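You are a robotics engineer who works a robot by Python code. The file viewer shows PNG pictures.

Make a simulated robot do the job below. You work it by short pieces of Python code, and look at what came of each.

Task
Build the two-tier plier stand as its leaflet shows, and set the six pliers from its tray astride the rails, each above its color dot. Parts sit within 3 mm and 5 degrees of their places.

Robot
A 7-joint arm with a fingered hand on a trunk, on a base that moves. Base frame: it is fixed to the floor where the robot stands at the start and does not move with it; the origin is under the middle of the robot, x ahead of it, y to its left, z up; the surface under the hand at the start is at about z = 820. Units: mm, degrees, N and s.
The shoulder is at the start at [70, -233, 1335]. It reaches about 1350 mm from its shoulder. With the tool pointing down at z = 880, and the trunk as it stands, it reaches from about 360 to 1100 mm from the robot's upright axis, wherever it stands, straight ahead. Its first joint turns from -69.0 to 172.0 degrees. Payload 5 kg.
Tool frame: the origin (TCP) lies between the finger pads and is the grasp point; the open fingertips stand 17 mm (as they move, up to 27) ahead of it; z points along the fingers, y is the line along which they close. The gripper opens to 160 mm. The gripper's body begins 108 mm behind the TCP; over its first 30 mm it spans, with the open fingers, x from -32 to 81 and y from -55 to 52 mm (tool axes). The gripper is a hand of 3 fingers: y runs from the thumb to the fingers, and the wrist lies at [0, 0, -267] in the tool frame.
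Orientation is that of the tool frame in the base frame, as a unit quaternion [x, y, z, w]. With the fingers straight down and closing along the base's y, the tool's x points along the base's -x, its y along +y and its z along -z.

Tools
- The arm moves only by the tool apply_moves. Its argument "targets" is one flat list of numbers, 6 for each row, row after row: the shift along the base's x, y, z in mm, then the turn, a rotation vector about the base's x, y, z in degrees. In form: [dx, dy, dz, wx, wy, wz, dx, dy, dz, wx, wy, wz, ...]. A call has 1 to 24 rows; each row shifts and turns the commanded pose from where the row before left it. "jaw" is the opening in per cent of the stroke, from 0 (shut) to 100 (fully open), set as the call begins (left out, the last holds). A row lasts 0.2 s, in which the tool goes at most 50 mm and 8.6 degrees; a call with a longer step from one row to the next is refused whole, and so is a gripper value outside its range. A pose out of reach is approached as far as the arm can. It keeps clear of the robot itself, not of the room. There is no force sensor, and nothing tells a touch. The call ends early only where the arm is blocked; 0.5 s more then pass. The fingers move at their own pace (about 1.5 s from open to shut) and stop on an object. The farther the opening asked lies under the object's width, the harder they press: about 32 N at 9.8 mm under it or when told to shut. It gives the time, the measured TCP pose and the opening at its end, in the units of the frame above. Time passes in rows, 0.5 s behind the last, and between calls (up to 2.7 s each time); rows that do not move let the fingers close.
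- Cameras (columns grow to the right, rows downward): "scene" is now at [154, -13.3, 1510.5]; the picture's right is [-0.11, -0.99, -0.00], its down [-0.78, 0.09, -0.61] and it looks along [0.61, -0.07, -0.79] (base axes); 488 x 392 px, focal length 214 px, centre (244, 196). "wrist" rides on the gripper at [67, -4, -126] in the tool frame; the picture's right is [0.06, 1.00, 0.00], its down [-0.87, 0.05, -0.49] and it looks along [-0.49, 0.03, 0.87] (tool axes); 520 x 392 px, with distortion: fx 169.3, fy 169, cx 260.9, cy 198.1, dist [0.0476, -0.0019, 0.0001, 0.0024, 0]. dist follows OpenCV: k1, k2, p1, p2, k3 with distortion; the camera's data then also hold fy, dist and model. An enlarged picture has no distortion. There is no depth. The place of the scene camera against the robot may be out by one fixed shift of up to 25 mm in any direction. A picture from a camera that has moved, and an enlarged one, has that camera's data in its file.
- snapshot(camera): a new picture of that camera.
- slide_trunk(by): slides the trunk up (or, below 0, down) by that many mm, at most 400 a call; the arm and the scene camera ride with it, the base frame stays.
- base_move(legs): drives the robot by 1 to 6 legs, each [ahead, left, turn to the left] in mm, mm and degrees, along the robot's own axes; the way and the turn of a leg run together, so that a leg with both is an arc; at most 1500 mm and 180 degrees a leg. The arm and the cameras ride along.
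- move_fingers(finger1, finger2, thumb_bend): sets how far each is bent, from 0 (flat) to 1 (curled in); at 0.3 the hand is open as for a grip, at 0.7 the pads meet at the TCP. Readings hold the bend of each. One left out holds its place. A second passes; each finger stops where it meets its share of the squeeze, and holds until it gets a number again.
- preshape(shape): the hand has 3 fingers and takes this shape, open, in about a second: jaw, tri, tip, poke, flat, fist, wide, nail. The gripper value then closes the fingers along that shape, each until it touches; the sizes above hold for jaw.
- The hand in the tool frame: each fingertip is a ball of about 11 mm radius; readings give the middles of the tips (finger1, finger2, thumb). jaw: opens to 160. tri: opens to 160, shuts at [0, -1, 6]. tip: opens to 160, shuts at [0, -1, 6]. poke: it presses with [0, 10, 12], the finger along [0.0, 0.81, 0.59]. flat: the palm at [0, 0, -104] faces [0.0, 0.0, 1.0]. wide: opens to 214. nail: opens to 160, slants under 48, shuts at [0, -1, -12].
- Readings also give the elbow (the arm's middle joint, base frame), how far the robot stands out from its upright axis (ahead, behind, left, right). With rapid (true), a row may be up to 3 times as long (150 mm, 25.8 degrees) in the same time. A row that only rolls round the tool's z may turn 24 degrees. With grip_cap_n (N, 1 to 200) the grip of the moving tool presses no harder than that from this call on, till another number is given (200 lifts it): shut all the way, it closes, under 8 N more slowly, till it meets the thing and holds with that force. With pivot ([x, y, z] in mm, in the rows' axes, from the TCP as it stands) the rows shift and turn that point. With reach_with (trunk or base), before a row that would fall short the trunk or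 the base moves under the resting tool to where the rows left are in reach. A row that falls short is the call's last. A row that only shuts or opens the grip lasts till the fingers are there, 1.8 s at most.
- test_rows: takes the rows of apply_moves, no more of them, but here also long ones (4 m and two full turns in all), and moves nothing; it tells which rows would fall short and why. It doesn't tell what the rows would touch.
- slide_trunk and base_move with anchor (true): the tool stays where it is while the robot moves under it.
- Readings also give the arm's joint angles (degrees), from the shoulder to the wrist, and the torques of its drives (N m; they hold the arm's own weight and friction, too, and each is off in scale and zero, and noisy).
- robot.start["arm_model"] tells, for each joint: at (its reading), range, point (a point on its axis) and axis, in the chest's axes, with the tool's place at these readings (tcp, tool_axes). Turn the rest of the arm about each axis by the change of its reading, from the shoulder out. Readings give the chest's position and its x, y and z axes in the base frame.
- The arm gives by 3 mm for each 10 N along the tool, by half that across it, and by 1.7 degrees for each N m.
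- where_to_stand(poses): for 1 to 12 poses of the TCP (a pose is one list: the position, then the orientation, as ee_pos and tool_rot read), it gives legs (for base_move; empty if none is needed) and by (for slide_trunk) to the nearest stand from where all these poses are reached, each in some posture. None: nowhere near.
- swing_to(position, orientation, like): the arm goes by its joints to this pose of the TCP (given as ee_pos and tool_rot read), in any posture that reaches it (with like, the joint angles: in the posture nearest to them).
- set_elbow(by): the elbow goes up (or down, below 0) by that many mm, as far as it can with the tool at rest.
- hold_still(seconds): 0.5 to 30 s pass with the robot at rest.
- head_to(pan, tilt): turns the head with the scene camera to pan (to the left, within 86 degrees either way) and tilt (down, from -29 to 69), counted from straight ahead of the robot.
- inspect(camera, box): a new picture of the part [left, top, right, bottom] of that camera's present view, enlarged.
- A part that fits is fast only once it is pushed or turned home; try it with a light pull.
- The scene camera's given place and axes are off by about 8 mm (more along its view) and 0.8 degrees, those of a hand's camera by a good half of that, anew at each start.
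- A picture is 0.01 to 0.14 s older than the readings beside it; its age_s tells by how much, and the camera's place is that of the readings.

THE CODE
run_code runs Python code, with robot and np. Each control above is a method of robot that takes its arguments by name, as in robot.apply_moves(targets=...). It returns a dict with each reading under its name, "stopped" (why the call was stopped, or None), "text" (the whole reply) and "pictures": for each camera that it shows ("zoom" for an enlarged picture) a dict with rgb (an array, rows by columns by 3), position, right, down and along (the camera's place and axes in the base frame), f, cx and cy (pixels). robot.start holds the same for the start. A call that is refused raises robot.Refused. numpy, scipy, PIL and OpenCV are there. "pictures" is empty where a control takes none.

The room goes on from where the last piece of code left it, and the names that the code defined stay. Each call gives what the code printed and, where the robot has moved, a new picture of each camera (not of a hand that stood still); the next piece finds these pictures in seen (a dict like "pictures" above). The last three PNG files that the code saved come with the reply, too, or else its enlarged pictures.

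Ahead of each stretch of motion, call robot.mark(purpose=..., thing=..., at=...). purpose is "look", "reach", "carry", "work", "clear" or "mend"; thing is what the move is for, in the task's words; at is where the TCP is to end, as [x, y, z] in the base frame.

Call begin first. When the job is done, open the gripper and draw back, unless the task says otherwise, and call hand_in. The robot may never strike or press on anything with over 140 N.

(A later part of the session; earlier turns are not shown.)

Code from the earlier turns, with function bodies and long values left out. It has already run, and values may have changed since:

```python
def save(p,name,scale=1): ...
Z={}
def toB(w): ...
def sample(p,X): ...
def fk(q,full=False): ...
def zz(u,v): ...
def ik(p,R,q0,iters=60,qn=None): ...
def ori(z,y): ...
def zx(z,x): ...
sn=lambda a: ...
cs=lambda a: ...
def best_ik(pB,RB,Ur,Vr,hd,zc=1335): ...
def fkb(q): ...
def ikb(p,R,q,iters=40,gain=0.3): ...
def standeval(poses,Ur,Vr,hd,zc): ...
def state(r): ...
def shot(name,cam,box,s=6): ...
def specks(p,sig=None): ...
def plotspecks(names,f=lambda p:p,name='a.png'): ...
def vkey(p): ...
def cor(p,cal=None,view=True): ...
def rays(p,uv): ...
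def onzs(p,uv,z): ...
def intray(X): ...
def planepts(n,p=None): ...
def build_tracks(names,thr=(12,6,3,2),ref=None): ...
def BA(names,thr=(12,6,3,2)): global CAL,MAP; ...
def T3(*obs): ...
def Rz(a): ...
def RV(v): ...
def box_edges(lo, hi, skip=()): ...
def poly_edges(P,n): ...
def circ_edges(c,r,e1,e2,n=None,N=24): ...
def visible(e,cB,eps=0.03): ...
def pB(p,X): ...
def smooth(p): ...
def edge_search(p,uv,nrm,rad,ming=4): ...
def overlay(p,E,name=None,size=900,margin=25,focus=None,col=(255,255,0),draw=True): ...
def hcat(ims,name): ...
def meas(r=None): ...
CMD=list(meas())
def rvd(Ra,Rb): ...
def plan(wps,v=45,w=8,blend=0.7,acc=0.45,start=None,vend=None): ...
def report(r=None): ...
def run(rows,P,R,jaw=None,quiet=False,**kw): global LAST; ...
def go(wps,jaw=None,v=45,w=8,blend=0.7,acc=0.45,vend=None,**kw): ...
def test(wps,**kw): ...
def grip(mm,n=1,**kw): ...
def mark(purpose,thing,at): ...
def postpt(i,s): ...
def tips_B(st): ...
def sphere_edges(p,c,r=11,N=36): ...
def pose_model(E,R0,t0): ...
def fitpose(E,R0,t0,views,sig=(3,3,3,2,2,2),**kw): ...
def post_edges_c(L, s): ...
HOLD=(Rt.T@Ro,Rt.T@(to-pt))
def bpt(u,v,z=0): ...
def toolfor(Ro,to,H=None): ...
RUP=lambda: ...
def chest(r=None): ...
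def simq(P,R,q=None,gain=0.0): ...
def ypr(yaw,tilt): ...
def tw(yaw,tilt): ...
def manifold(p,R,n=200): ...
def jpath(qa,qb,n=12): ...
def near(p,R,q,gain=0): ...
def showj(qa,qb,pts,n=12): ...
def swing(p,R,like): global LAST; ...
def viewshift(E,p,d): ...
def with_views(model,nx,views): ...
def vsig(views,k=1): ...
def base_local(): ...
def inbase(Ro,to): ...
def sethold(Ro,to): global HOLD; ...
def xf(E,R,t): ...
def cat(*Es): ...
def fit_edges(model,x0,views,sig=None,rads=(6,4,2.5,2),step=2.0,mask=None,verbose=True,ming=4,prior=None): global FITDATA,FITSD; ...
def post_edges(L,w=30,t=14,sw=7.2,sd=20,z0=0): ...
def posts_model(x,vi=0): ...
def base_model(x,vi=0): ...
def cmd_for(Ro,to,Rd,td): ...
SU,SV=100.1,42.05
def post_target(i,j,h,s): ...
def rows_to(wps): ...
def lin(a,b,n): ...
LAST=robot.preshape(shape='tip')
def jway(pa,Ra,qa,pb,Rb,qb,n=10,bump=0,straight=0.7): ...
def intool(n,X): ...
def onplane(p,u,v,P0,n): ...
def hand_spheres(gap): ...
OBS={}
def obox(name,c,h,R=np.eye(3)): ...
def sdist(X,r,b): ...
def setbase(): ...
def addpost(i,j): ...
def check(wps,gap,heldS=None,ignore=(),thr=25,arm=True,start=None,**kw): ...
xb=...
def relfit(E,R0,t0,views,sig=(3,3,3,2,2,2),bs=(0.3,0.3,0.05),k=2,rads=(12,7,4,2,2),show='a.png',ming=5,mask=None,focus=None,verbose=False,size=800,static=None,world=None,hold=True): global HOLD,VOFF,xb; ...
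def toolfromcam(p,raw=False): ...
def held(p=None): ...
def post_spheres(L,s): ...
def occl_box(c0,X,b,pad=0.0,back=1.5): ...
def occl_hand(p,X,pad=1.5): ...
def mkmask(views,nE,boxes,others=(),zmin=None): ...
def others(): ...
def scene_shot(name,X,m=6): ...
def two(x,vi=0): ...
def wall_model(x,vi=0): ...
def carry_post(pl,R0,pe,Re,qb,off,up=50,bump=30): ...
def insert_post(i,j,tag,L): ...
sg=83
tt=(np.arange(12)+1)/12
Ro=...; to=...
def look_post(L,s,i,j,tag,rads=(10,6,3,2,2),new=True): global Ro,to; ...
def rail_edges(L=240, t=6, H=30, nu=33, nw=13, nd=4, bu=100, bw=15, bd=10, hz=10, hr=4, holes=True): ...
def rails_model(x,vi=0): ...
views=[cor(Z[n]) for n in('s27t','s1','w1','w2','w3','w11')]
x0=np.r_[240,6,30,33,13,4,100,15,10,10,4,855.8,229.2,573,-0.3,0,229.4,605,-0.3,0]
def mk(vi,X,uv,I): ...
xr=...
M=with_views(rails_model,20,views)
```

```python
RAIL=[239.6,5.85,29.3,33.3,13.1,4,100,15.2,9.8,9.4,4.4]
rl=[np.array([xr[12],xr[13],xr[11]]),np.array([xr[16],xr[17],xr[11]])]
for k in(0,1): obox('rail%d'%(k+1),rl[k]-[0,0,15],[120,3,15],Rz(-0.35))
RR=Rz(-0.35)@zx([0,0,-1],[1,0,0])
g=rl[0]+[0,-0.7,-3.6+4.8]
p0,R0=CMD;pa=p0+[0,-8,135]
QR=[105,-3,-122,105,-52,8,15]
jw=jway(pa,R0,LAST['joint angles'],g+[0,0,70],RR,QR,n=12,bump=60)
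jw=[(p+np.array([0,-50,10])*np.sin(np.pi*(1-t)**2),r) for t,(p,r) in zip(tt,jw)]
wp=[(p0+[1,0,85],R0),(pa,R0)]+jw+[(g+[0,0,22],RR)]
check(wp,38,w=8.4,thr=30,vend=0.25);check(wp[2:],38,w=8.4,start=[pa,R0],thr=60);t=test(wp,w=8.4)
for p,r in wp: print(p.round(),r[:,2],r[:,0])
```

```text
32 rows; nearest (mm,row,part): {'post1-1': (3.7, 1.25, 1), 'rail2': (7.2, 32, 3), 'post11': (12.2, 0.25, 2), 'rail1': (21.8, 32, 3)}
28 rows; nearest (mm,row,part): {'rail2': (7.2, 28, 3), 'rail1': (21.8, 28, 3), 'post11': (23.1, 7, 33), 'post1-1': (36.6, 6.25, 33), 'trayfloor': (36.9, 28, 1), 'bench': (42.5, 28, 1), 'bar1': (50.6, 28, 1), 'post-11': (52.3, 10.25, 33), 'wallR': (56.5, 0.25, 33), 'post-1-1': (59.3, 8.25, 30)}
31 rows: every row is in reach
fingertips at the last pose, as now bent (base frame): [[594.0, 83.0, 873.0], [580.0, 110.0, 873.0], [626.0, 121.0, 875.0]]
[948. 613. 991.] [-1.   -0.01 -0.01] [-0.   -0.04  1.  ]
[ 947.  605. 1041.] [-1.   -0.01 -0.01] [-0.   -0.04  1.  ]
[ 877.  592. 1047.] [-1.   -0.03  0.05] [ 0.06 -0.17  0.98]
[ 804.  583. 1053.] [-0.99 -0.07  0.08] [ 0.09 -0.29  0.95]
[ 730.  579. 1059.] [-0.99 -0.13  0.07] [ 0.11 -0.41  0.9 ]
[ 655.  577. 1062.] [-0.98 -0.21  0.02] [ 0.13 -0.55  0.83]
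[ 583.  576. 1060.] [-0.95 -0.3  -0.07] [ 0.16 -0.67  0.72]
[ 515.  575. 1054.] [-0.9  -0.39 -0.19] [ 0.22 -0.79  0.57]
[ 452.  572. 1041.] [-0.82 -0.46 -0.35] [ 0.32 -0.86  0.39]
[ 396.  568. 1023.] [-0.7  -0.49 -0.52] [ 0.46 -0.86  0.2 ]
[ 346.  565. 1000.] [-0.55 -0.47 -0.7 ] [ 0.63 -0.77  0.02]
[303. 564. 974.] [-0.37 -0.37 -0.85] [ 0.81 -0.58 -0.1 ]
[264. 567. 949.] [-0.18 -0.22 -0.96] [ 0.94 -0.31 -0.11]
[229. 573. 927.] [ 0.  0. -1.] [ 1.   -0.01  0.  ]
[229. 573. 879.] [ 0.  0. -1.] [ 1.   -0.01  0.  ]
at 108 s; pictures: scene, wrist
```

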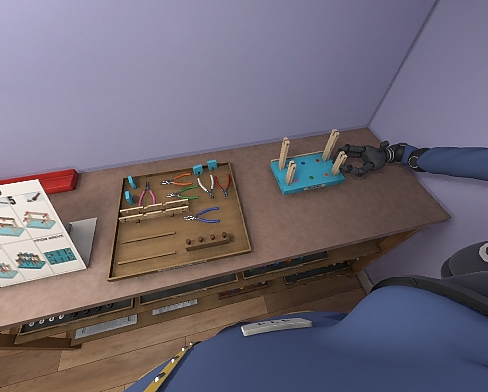

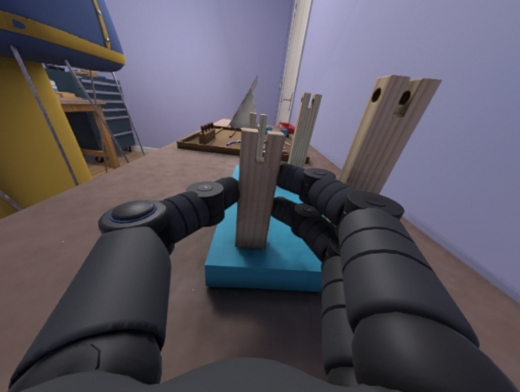

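```python
def run(rows,P,R,jaw=None,quiet=False,jaw2=None,cut=None,**kw):
    global LAST
    n=len(rows);nc=max(int(np.ceil(n/24)),2 if jaw2 is not None else 1);cuts=np.linspace(0,n,nc+1).round().astype(int)
    if cut is not None: cuts=np.array([0,cut,n])
    for ci,(a,b) in enumerate(zip(cuts[:-1],cuts[1:])):
        k=dict(kw)
        if jaw is not None and ci==0: k['jaw']=float(jaw)
        if jaw2 is not None and ci==1: k['jaw']=float(jaw2)
        LAST=robot.apply_moves(targets=[float(x) for x in rows[a:b].ravel()],**k)
        CMD[0],CMD[1]=P[b-1].copy(),R[b-1].copy()
        if LAST['stopped']: print('STOPPED',LAST['text']);break
    if not quiet: report()
    return LAST
pa=p0+[0,-8,150]
jw=jway(pa,R0,LAST['joint angles'],g+[0,0,70],RR,QR,n=12,bump=70)
jw=[(p+np.array([0,-50,15])*np.sin(np.pi*(1-t)**2),r) for t,(p,r) in zip(tt,jw)]
wp=[(p0+[1,0,85],R0),(pa,R0)]+jw+[(g+[0,0,20],RR)]
check(wp[2:],38,w=8.4,start=[pa,R0],thr=60)
mark('clear','short post',pa)
grip(38)
mark('reach','rail',g)
go(wp,w=8.4,vend=0.25,jaw2=10/1.6)
shot('w28','wrist',[120,0,400,330],s=5);scene_shot('s28',rails_model(xr[:20])[:,0],12)
save(Z['w28'],'b.png',0.7)
views=[cor(Z['w28']),cor(Z['s28'])];E=rail_edges(*RAIL);RO=Rz(-0.35)
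Ro,to=relfit(E,RO,rl[0],views,sig=(.01,)*6,world=xf(E,RO,rl[1]),ming=6,mask=mkmask(views,len(E),[(rl[0]-[0,0,15],np.array([120,3,15]),RO)]),k=3);print(HOLD)
```

```text
28 rows; nearest (mm,row,part): {'rail2': (5.2, 28, 3), 'rail1': (20.7, 28, 3), 'trayfloor': (34.9, 28, 1), 'bench': (40.5, 28, 1), 'post11': (42.6, 6.75, 33), 'bar1': (49.1, 28, 1), 'wallR': (56.5, 0.25, 33)}
t 108.9 pos [948.03 611.55 905.3 ] err [ 0.72 -1.12 -0.3 ] rot err [ 0.12  0.17 -0.15] gap 38.2 stopped None 
 q [37.3, 80.1, -78.2, 79.6, 16.4, 86.1, 152.5] tau [21.85, 38.59, 15.71, 0.28, 1.95, 0.58, -0.23] 
 tips [[14.4, 28.9, 5.9], [-14.8, 28.5, 6.3], [0.3, -30.4, 5.0]] [0.61, 0.61, 0.6]
t 117.5 pos [228.95 571.52 878.9 ] err [ 0.31 -1.01  1.92] rot err [-0.06  0.1  -0.06] gap 10.7 stopped None 
 q [98.0, 4.4, -111.0, 104.5, -68.4, 2.6, 15.2] tau [51.26, 1.34, 15.18, 0.12, 0.17, -0.16, -0.05] 
 tips [[14.7, 16.1, 6.1], [-15.3, 14.5, 6.1], [0.4, -16.6, 5.2]] [0.68, 0.68, 0.67]
fit obj [-0.  0.  0.  0.  0. -0.] sd [0.01 0.01 0.01 0.01 0.01 0.01] base [ 0. -0.  0.] views [[-0.31, 1.28, 0.19, -0.04, 0.08, -0.03], [2.16, -0.37, -2.12, 0.09, 0.14, 0.08]]
 obj pts/med [(210, 0.18), (295, 0.17)] other [(291, 0.16), (300, 0.16)]
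(array([[ 1.,  0.,  0.],
       [ 0., -1.,  0.],
       [ 0., -0., -1.]]), array([-0.66, -1.27, 23.  ]))
at 117 s; pictures: scene, wrist, b.png, a.png
```

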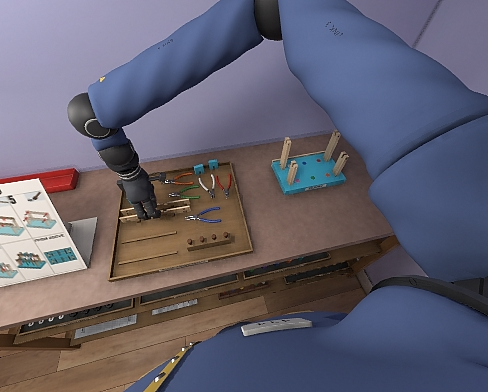

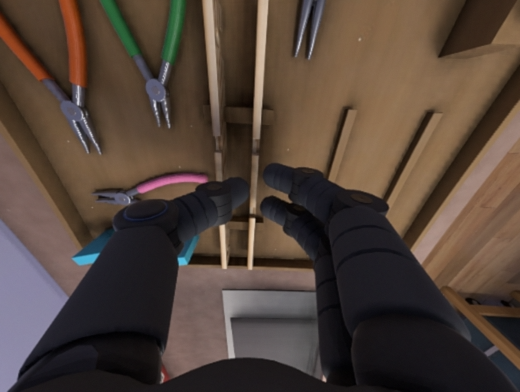

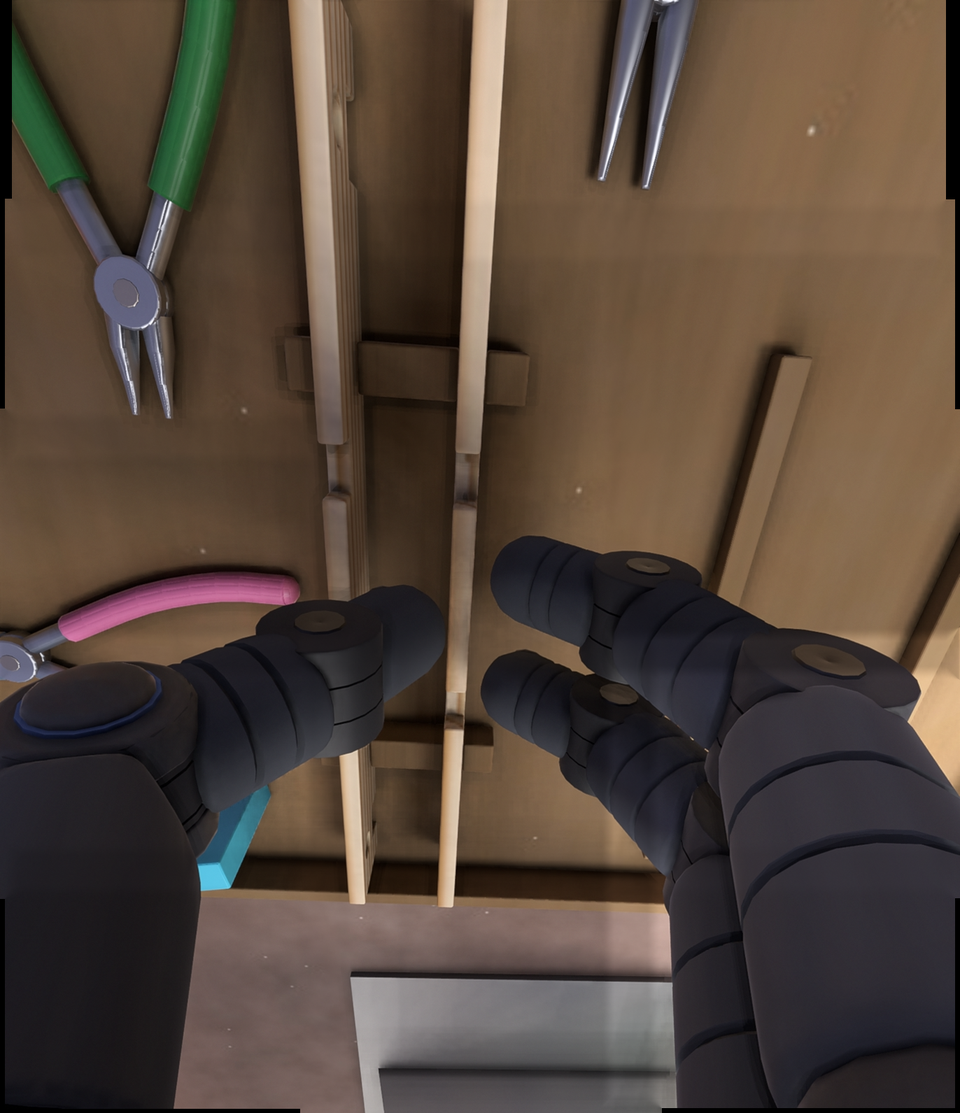

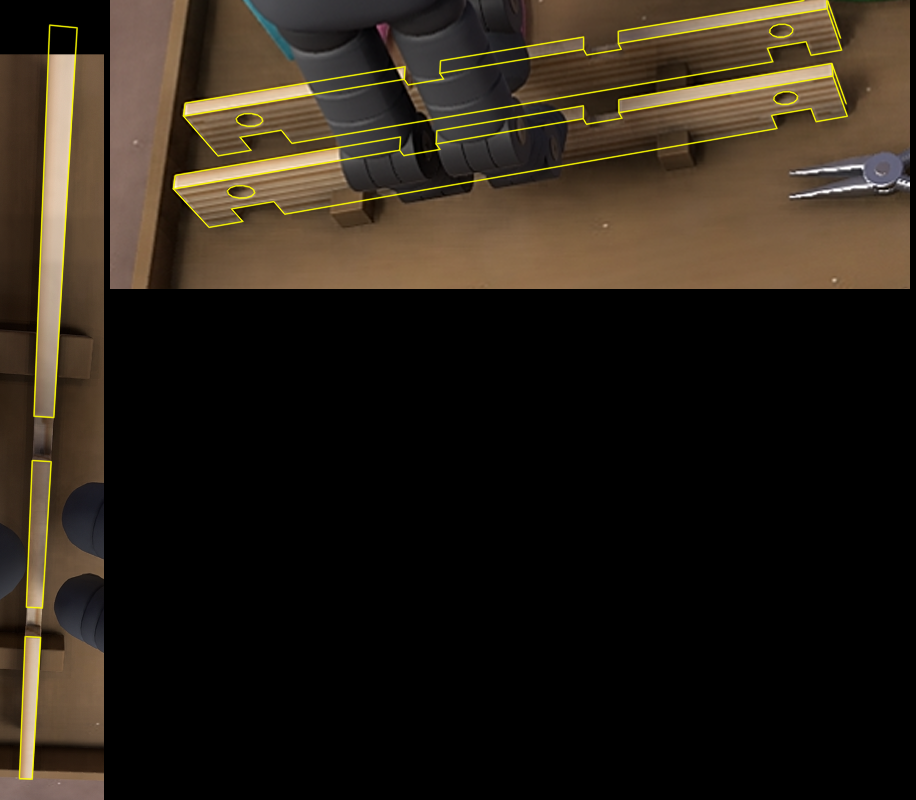

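```python
go([(CMD[0]+[-0.3,0.2,-21.8],None)],v=10,acc=0.8,vend=0.4)
grip(0)
shot('w29','wrist',[170,0,340,300],s=5);scene_shot('s29',rails_model(xr[:20])[:,0],12)
save(Z['w29'],'b.png',0.7)
views=[cor(Z['w29']),cor(Z['s29'])]
Ro,to=relfit(E,RO,rl[0],views,sig=(2,2,2,4,1,1),world=xf(E,RO,rl[1]),ming=6,mask=mkmask(views,len(E),[(rl[0]-[0,0,15],np.array([120,3,15]),RO)]),k=2);print(HOLD)
```

```text
t 118.7 pos [227.58 572.73 855.  ] err [-0.76  0.   -0.18] rot err [-0.06  0.1  -0.06] gap 10.6 stopped None 
 q [96.3, 4.0, -112.1, 103.4, -67.7, 1.1, 14.5] tau [52.23, 3.09, 17.3, -1.04, -0.18, -0.34, 0.03] 
 tips [[14.7, 16.1, 6.1], [-15.3, 14.5, 6.1], [0.4, -16.6, 5.2]] [0.68, 0.68, 0.67]
t 119.6 pos [228.1  572.99 854.9 ] err [-0.24  0.27 -0.28] rot err [-0.16  0.05  0.04] gap 2.7 stopped None 
 q [96.3, 4.1, -112.1, 103.5, -67.7, 1.1, 14.5] tau [50.44, 1.09, 17.98, 0.99, 0.12, 0.08, -0.03] 
 tips [[15.2, 10.9, 6.1], [-15.5, 10.7, 5.6], [0.1, -10.4, 4.2]] [0.7, 0.7, 0.7]
fit obj [ 0.06 -1.39  0.61  4.34  0.12 -0.08] sd [0.07 0.03 0.09 0.05 0.05 0.01] base [0. 0. 0.] views [[0.39, 0.86, 0.57, 0.02, 0.02, 0.08], [0.83, -0.36, -0.88, 0.01, 0.05, 0.03]]
 obj pts/med [(356, 0.29), (305, 0.1)] other [(281, 0.19), (297, 0.18)]
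(array([[ 1.  ,  0.  ,  0.  ],
       [ 0.  , -1.  ,  0.08],
       [ 0.  , -0.08, -1.  ]]), array([-0.47,  1.25, -0.5 ]))
at 120 s; pictures: scene, wrist, b.png, a.png
```

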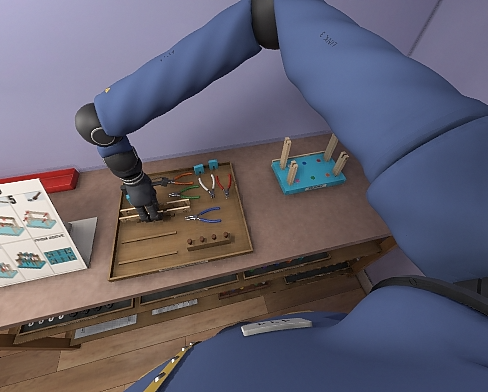

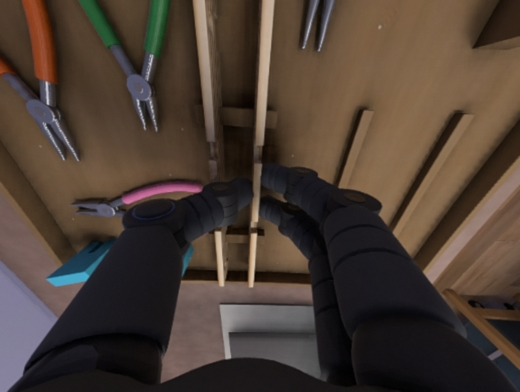

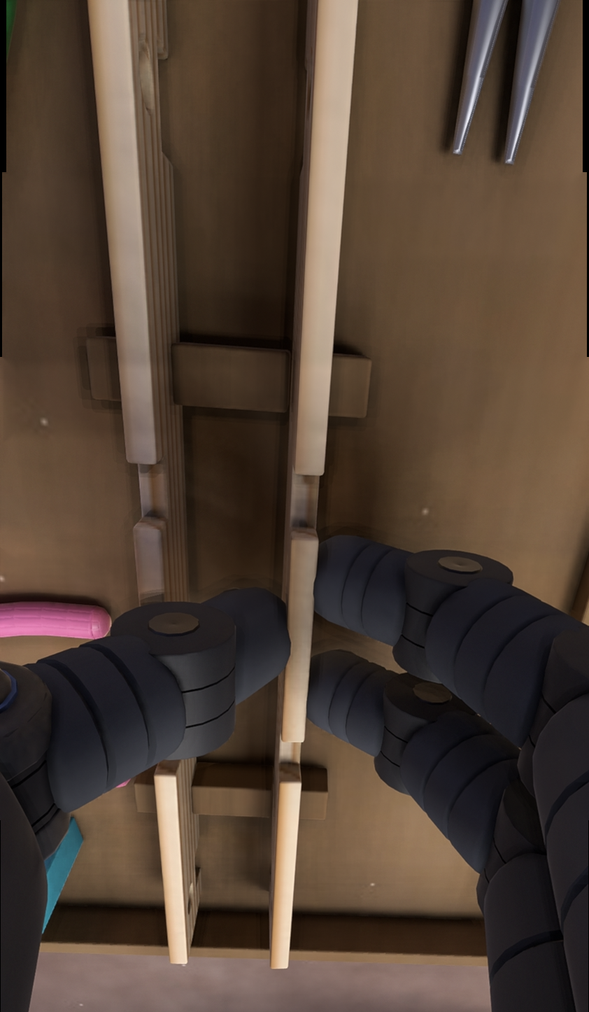

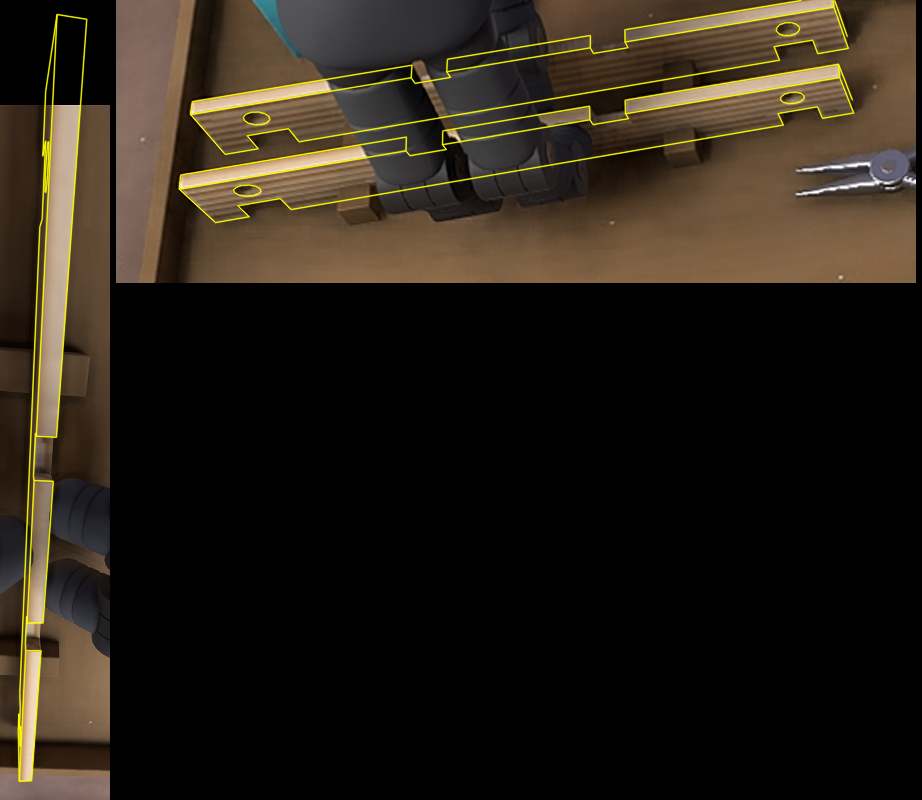

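```python
PL={-1:130,1:168};PD=23.7
def posts_local(y=None):
    y=np.zeros((4,4)) if y is None else np.reshape(y,(4,4));out=[]
    for k,(i,j) in enumerate([(-1,-1),(1,-1),(-1,1),(1,1)]):
        E=post_edges(PL[j],29.85,13.8,7.1,20);E=E[~((E[:,0,2]==0)&(E[:,1,2]==0))].copy();E[:,:2,2]=np.maximum(E[:,:2,2],PD+1)
        E=cat(E,circ_edges([0,-14.93,PL[j]-10],4.3,[1,0,0],[0,0,1],[0,-1,0],12))
        out.append(xf(E,RV([y[k,0],y[k,1],y[k,2]]),np.array([i*SU,j*SV,-PD+y[k,3]])))
    return cat(*out)
scene_shot('s29b',np.array([bpt(u,v,z) for u in(-130,130) for v in(-80,85) for z in(-30,150)]))
views=[cor(Z['s29b']),cor(Z['s28']) ][:1]+[cor(Z['s27']),cor(Z['w27'])]
def m(x,vi=0): return xf(cat(posts_local(x),base_local()),Rz(xb[3]),xb[:3])
n1=len(posts_local())//4
def mk(vi,X,uv,I):
    c0=toB(views[vi]['position']);bad=occl_hand(views[vi],X) if vi else np.zeros(len(X),bool)
    for k,n in enumerate(['post-1-1','post1-1','post-11','post11']): bad|=((I//n1)!=k)&occl_box(c0,X,OBS[n],1,4)
    return ~bad
for i in(-1,1):
    for j in(-1,1): addpost(i,j)
M=with_views(m,16,views)
y=fit_edges(M,np.zeros(16+18),views,sig=np.r_[[1,1,1,.5]*4,vsig(views,2)],mask=mk,rads=(8,4,2,2),verbose=False)
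print(y[:16].reshape(4,4),FITSD[:16].reshape(4,4),y[16:].reshape(-1,6));overlay(views[0],M(y,0),'a.png',1200);
```

```text
[[ 0.17 -0.03  0.31  0.13]
 [ 0.26  0.05 -0.27  0.36]
 [ 0.14  0.07  0.04  0.36]
 [-0.26  0.43 -0.56 -0.33]] [[0.04 0.04 0.14 0.12]
 [0.03 0.04 0.18 0.08]
 [0.03 0.03 0.12 0.17]
 [0.24 0.21 0.19 0.48]] [[-1.06  0.17 -1.52  0.03 -0.09 -0.17]
 [-0.92 -0.22 -0.79  0.03 -0.05 -0.17]
 [-0.16  0.93 -0.4  -0.24 -0.08 -0.04]]
at 120 s; pictures: a.png
```

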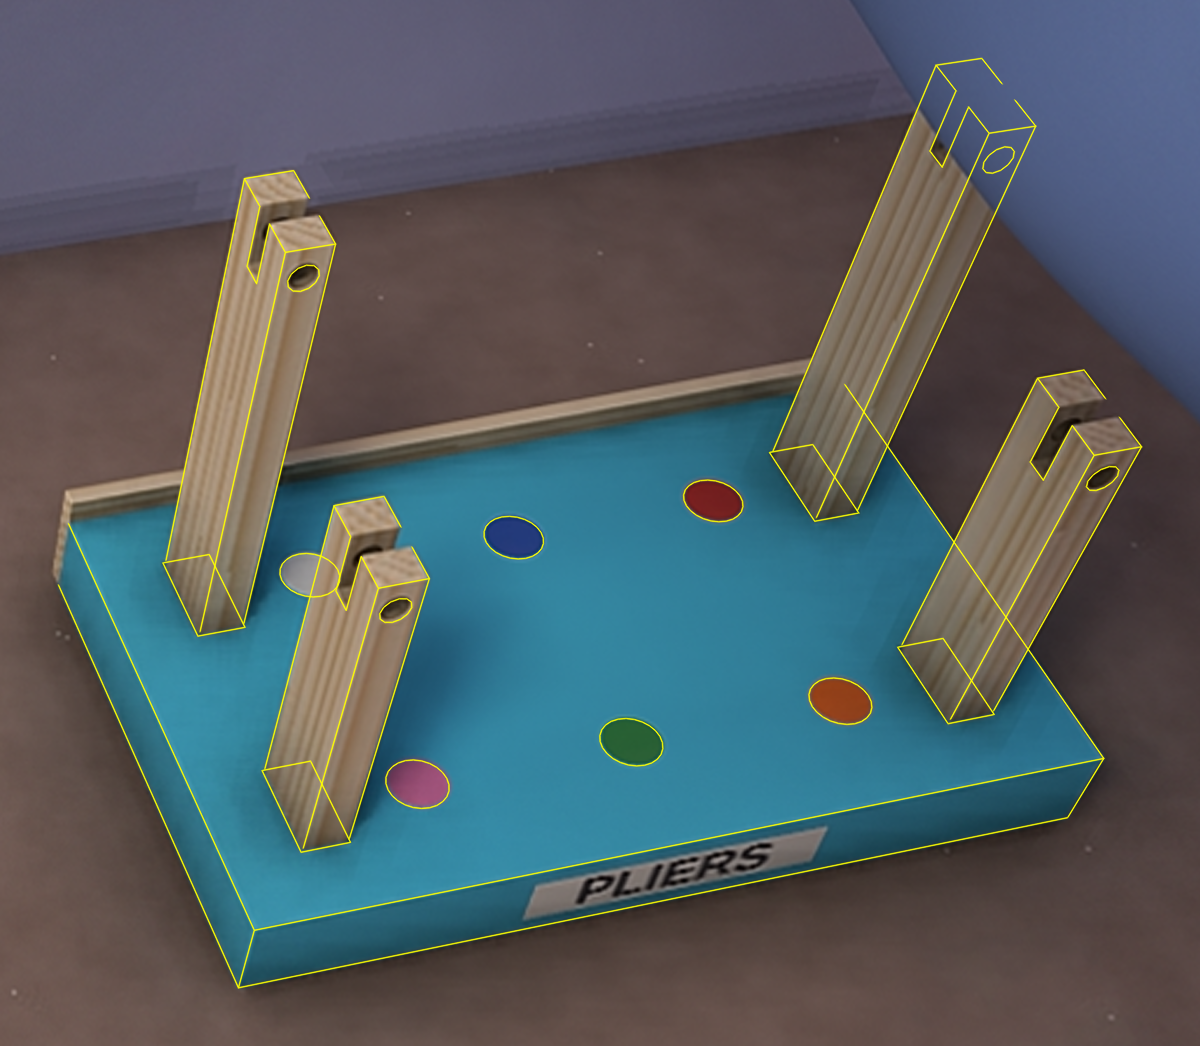

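```python
PD=23.5
def rail_top(j): return PL[j]-PD
def rail_target(j,h): return Rz(xb[3]),bpt(0,j*SV-0.2,rail_top(j)+h)
def rail_spheres(): return np.array([[*(HOLD[1]+HOLD[0]@[x,0,z]),3.5] for x in np.linspace(-117,117,40) for z in(-3,-15,-27)])
OBS.pop('rail1')
pe,Re=toolfor(*rail_target(-1,40));p0,R0=CMD
wp=[(p0+[0,0,25],R0),(p0+[10,-3,85],R0),(p0+[150,0,150],Re),(pe+[-200,-10,25],Re),(pe+[-30,0,25],Re),(pe,Re)]
check(wp,3,rail_spheres(),thr=50);t=test(wp)
assert 'every row is in reach' in t['text']
mark('carry','rail',pe-[0,0,40])
go(wp,vend=0.25)
def look_rail(j,tag,rads=(12,7,4,2,2),new=True,free=True):
    global Ro,to,PY
    E=rail_edges(*RAIL)
    if new: shot('w'+tag,'wrist',[170,0,340,345],s=5)
    R_,t_=held(cor(Z['w'+tag]))
    if new: scene_shot('s'+tag,cat(xf(E,R_,t_),base_model(xb),xf(posts_local(),Rz(xb[3]),xb[:3]))[:,:2].reshape(-1,3))
    views=[cor(Z['w'+tag]),cor(Z['s'+tag])];BL=base_local();nE=len(E);n1=len(posts_local())//4
    rb=(t_+R_@[0,0,-15],np.array([120,3,15]),R_)
    def mask(vi,X,uv,I):
        c0=toB(views[vi]['position']);bad=occl_hand(views[vi],X)|((I>=nE)&occl_box(c0,X,rb,1,3))
        for k,n in enumerate(['post-1-1','post1-1','post-11','post11']): bad|=(((I-nE-len(BL))//n1)!=k)&occl_box(c0,X,OBS[n],1,2)
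        for n in OBS:
            if n.startswith('srail'): bad|=occl_box(c0,X,OBS[n],1,2)
        return ~bad
    Ro,to=relfit(E,R_,t_,views,rads=rads,mask=mask,size=1100,static=posts_local(PY),sig=(3,3,3,4,2,2),focus=[bpt(i*SU,j*SV+k,rail_top(j)-30) for i in(-1,1) for k in(-20,20)])
    for u in(-100,100): print('notch',inbase(Ro,to+Ro@[u,0,-30])[0]-[u,j*SV,rail_top(j)])
    print('tilt',inbase(Ro,to)[1],'hold',HOLD[1])
PY=np.zeros((4,4));PY[:,0]=0.15
look_rail(-1,'30')
```

```text
18 rows; nearest (mm,row,part): {'rail2': (1.9, 0.25, 3), 'trayfloor': (4.2, 0.25, 99), 'post-1-1': (9.5, 18, 99), 'post1-1': (9.5, 18, 99), 'bench': (9.8, 0.25, 99), 'tL': (10.8, 0.25, 99), 'bar1': (42.6, 0.25, 1), 'post-11': (44.7, 14.75, 3)}
18 rows: every row is in reach
fingertips at the last pose, as now bent (base frame): [[963.0, -411.0, 991.0], [946.0, -386.0, 991.0], [973.0, -386.0, 991.0]]
t 124.4 pos [843.35 611.04 995.  ] err [ 0.51  0.23 -0.3 ] rot err [-0.19  0.15  0.13] gap 2.5 stopped None 
 q [121.6, 65.1, -127.5, 118.9, -79.4, 10.4, -36.2] tau [32.84, -18.04, 16.81, -2.15, 0.02, 0.23, -0.15] 
 tips [[15.0, 11.4, 5.1], [-15.5, 10.7, 5.6], [0.1, -10.4, 4.2]] [0.7, 0.7, 0.7]
fit obj [-0.97 -0.09  0.45  0.8   0.49  0.08] sd [0.28 0.28 0.08 0.04 0.03 0.04] base [ 0.09  0.01 -0.02] views [[0.64, 0.05, 0.23, -0.02, -0.07, -0.08], [-0.19, 0.03, -0.32, -0.01, -0.02, -0.13]]
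 obj pts/med [(341, 0.43), (303, 0.26)] other [(564, 0.38), (1346, 0.24)]
notch [ 0.12 -1.68 11.89]
notch [ 0.1  -0.66  9.85]
tilt [0.78 0.59 0.29] hold [-0.68  1.27 -1.12]
at 124 s; pictures: scene, wrist, a.png
```

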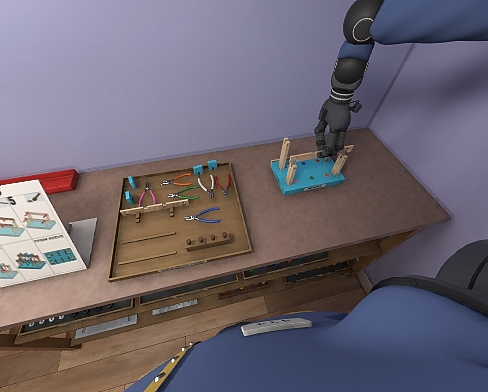

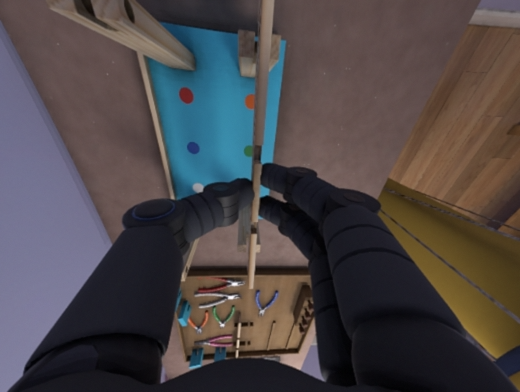

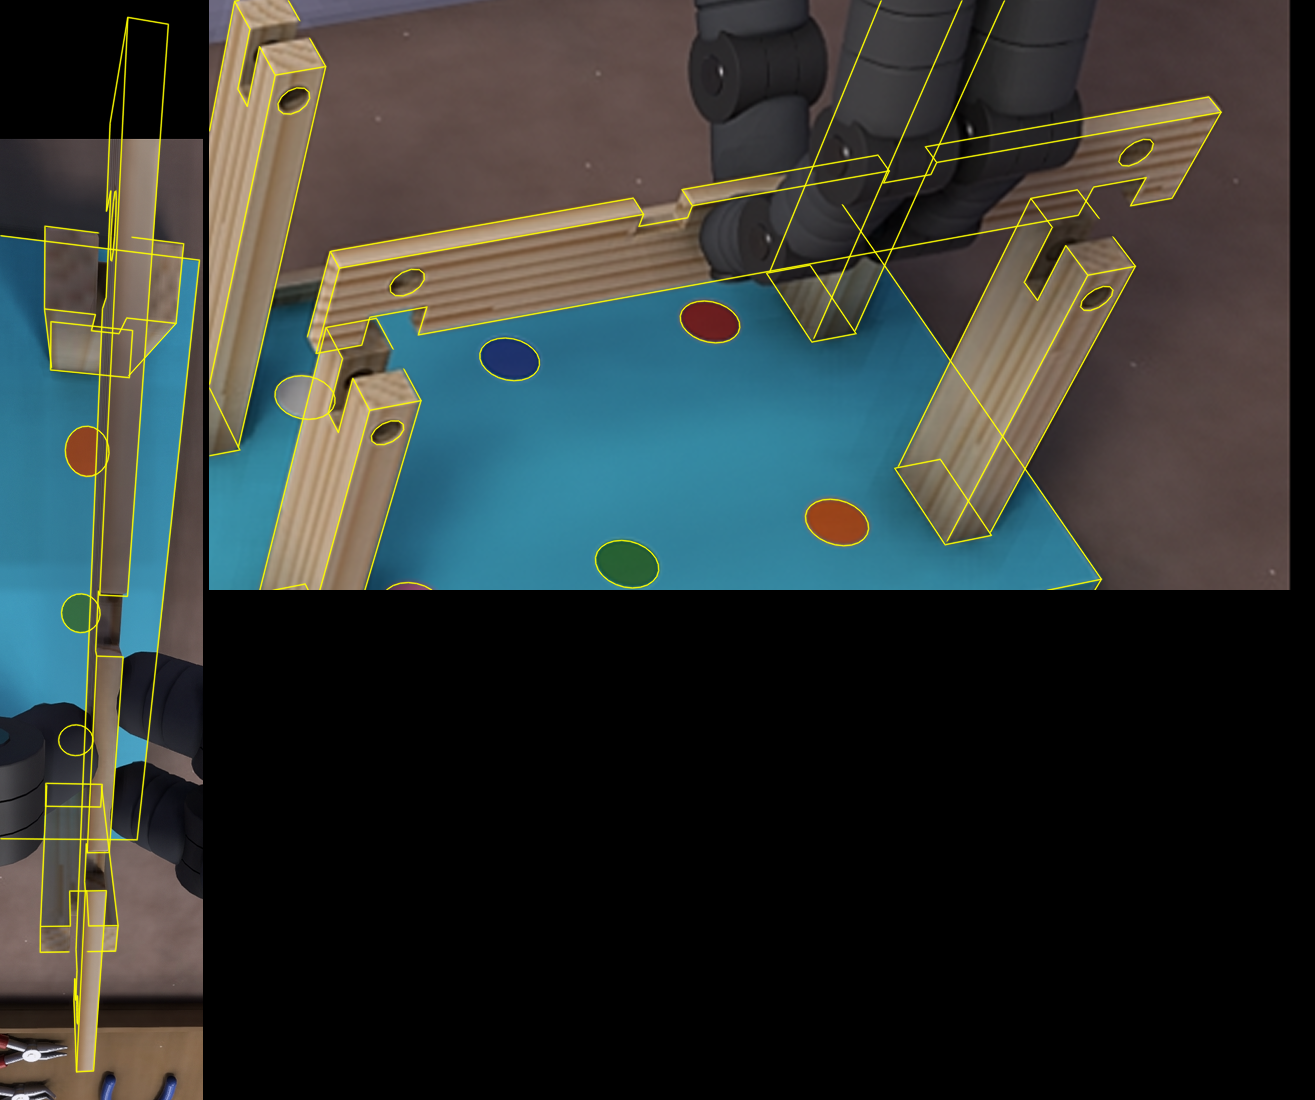

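```python
a=cmd_for(Ro,to,*rail_target(-1,33));b=cmd_for(Ro,to,*rail_target(-1,22))
run(*rows_to([a]+lin(a,b,2)))
look_rail(-1,'31')
```

```text
t 125.6 pos [842.1  611.11 976.1 ] err [-0.31 -1.04 -0.3 ] rot err [-0.18  0.43 -0.24] gap 2.5 stopped None 
 q [119.5, 64.4, -127.7, 118.1, -78.3, 9.6, -35.7] tau [34.88, -14.96, 17.78, -1.71, -0.05, -0.08, -0.04] 
 tips [[15.0, 11.4, 5.1], [-15.5, 10.7, 5.6], [0.1, -10.4, 4.2]] [0.7, 0.7, 0.7]
fit obj [ 0.64 -0.88 -0.11 -0.01  0.06  0.15] sd [0.28 0.28 0.07 0.04 0.03 0.04] base [-0.04  0.13 -0.03] views [[-0.26, 0.78, 0.21, -0.03, -0.01, -0.15], [0.18, 0.28, -0.04, -0.06, -0.02, -0.11]]
 obj pts/med [(329, 0.44), (295, 0.28)] other [(550, 0.27), (1248, 0.24)]
notch [-0.83  0.68 -7.14]
notch [-0.83 -0.12 -8.02]
tilt [ 0.08  0.25 -0.23] hold [-0.33  1.27 -1.21]
at 126 s; pictures: scene, wrist, a.png
```

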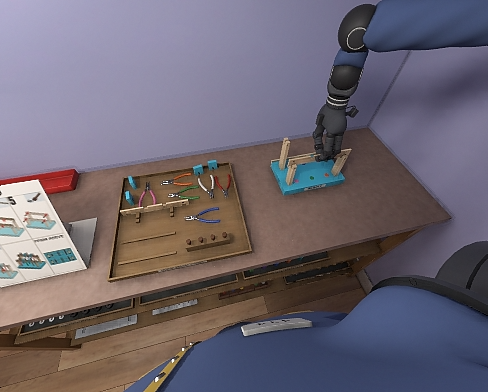

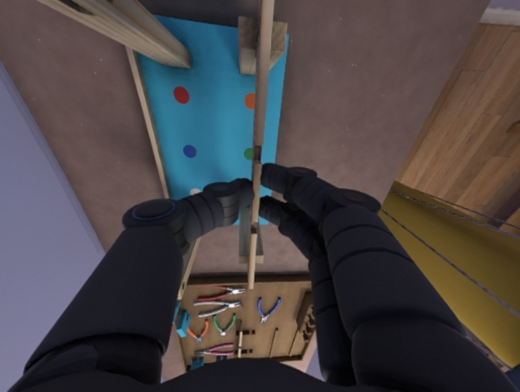

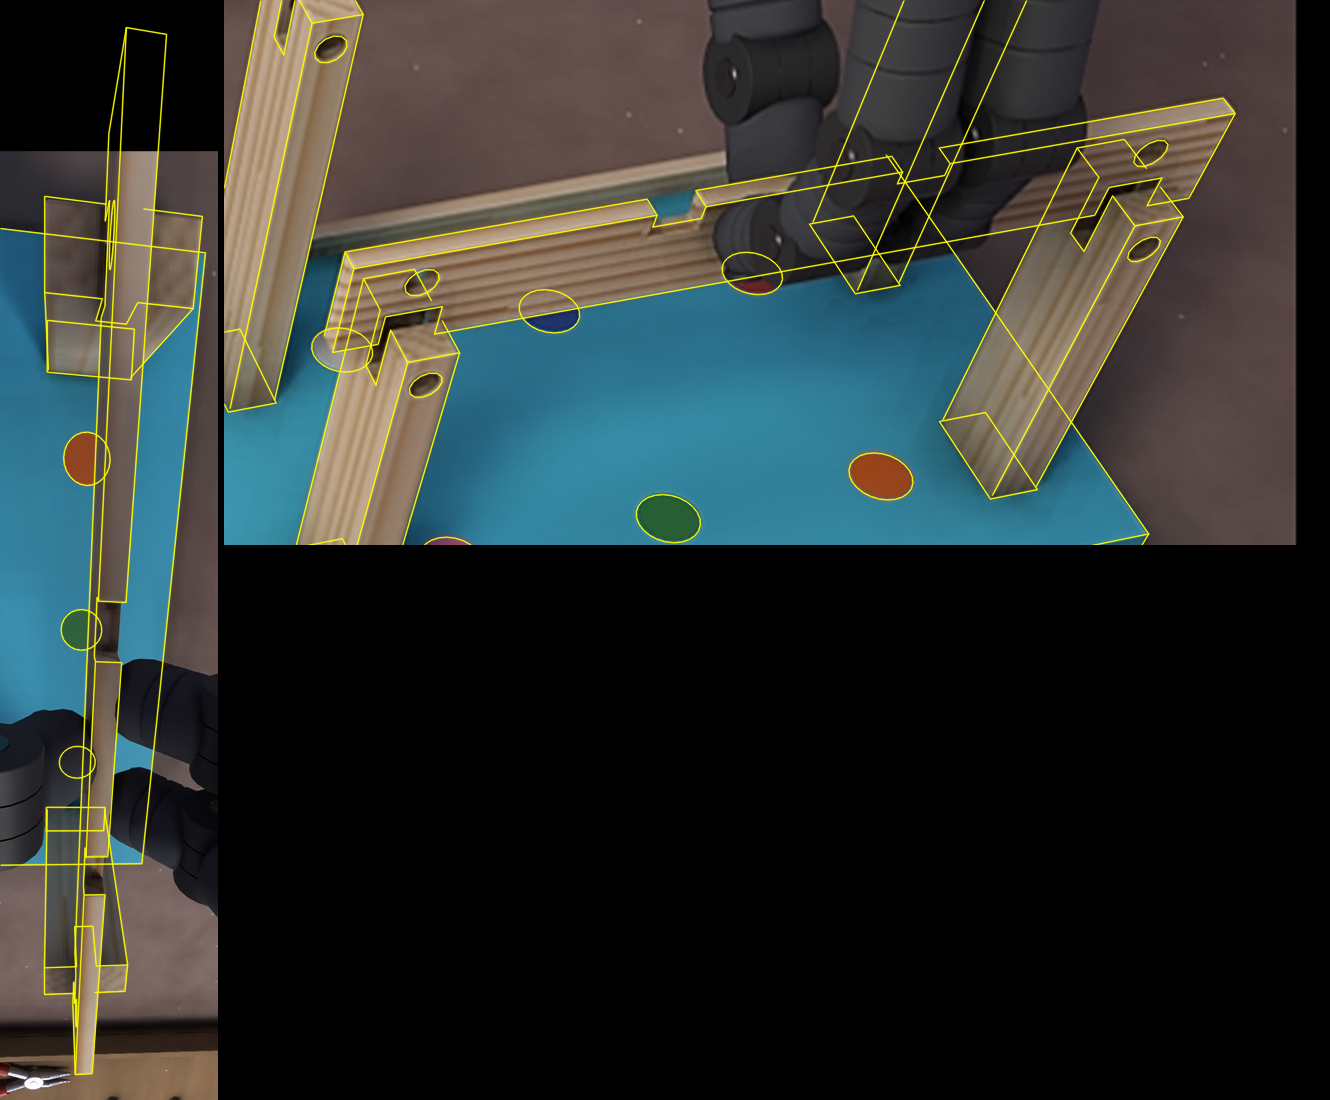

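```python
a=cmd_for(Ro,to,*rail_target(-1,21.5));b=cmd_for(Ro,to,*rail_target(-1,5))
run(*rows_to([a]+lin(a,b,3)))
look_rail(-1,'32')
```

```text
t 126.7 pos [842.55 610.13 959.2 ] err [-0.58 -1.61  0.22] rot err [-0.18  0.14  0.07] gap 2.5 stopped None 
 q [117.8, 64.0, -128.0, 117.8, -77.5, 8.2, -36.1] tau [35.96, -14.93, 16.83, -0.75, -0.05, 0.23, -0.12] 
 tips [[15.0, 11.4, 5.1], [-15.5, 10.7, 5.6], [0.1, -10.4, 4.2]] [0.7, 0.7, 0.7]
fit obj [ 0.08  0.43 -0.66  0.02  0.04 -0.1 ] sd [0.28 0.28 0.07 0.04 0.04 0.04] base [ 0.04 -0.03 -0.02] views [[0.2, -0.22, 0.79, -0.12, 0.05, -0.12], [0.38, 0.17, -0.61, -0.04, -0.02, -0.08]]
 obj pts/med [(288, 0.37), (243, 0.16)] other [(559, 0.27), (1211, 0.26)]
notch [  0.19  -0.72 -25.18]
notch [  0.19  -0.64 -24.69]
tilt [-0.28 -0.14  0.02] hold [-0.18  1.19 -1.43]
at 127 s; pictures: scene, wrist, a.png
```

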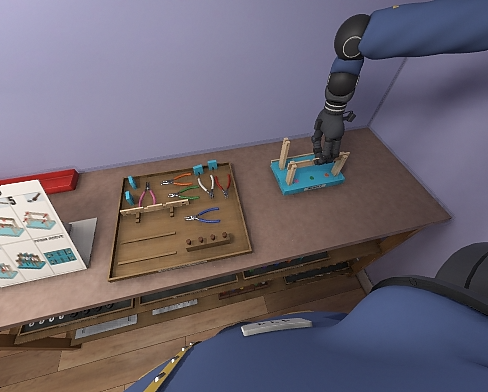

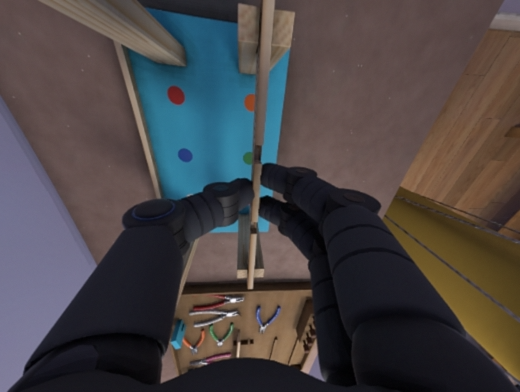

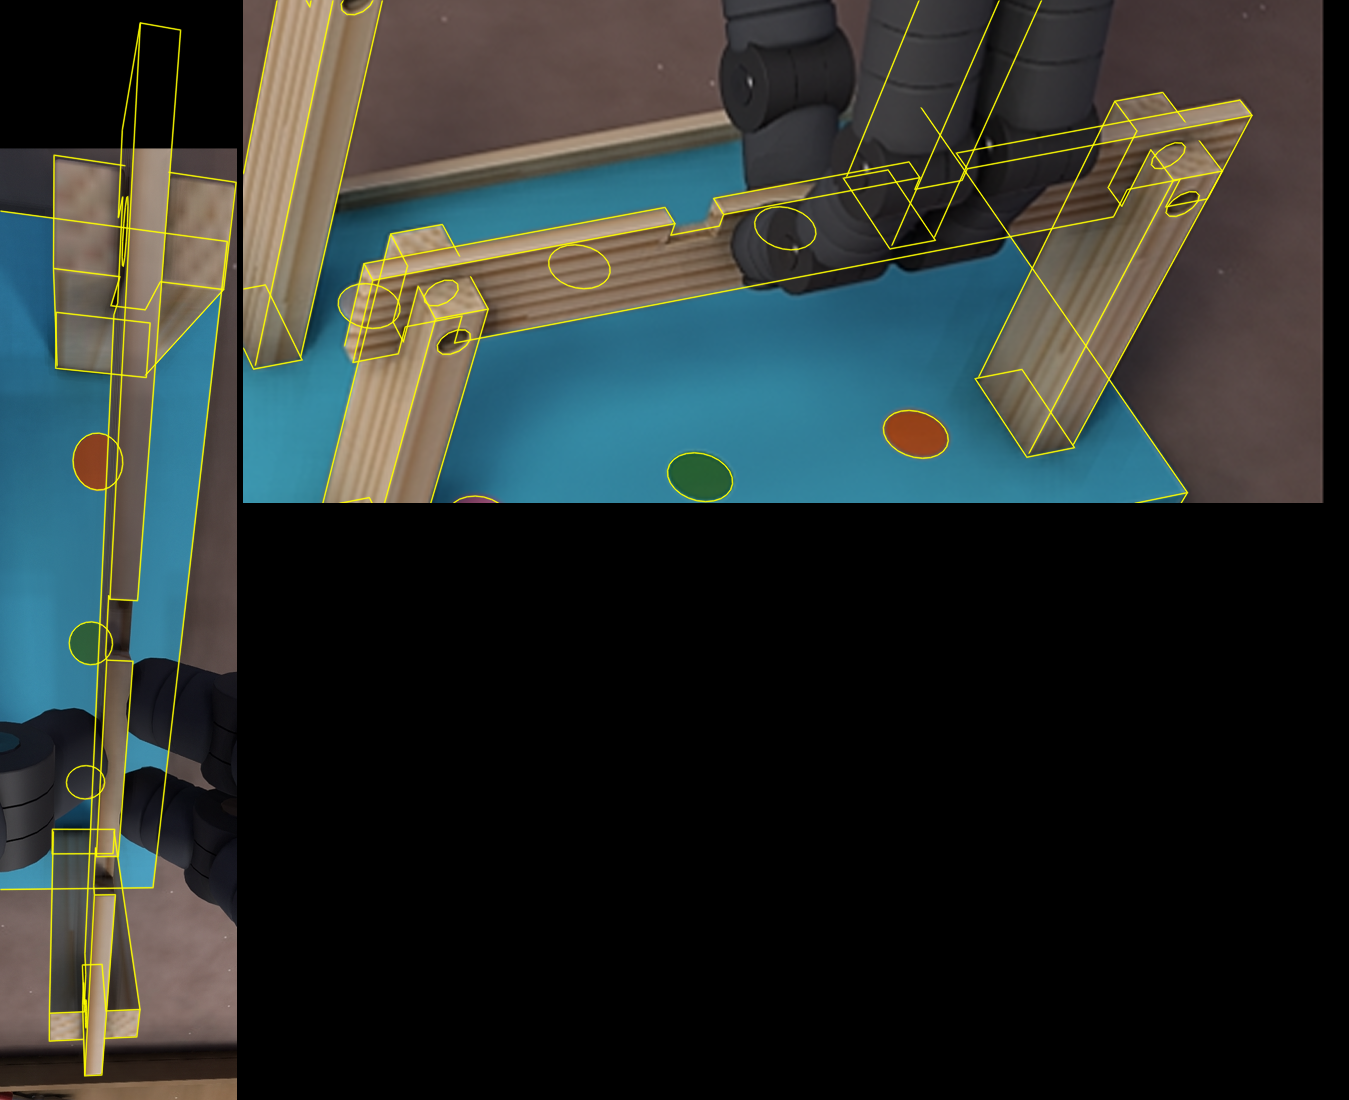

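```python
go([cmd_for(Ro,to,*rail_target(-1,-3))],v=5,acc=1,vend=0.7)
look_rail(-1,'33')
```

```text
t 127.6 pos [842.66 610.88 954.1 ] err [-0.33 -1.19  3.17] rot err [-0.1   0.06 -0.01] gap 2.5 stopped None 
 q [118.3, 63.8, -129.3, 117.8, -76.3, 7.8, -36.1] tau [31.52, -16.66, 14.92, -0.53, 0.41, -0.11, 0.13] 
 tips [[15.0, 11.4, 5.1], [-15.5, 10.7, 5.6], [0.1, -10.4, 4.2]] [0.7, 0.7, 0.7]
fit obj [ 0.2  -1.06  1.2   0.05  0.17  0.06] sd [0.28 0.28 0.08 0.04 0.05 0.04] base [-0.06  0.28 -0.02] views [[-0.51, 1.38, -0.47, -0.21, -0.15, -0.08], [0.34, 1.66, 0.14, -0.17, -0.05, -0.08]]
 obj pts/med [(263, 0.43), (204, 0.16)] other [(569, 0.36), (1216, 0.29)]
notch [  0.32   0.12 -29.96]
notch [  0.32   0.03 -30.  ]
tilt [ 0.15  0.01 -0.03] hold [-0.18  1.27 -2.04]
at 128 s; pictures: scene, wrist, a.png
```

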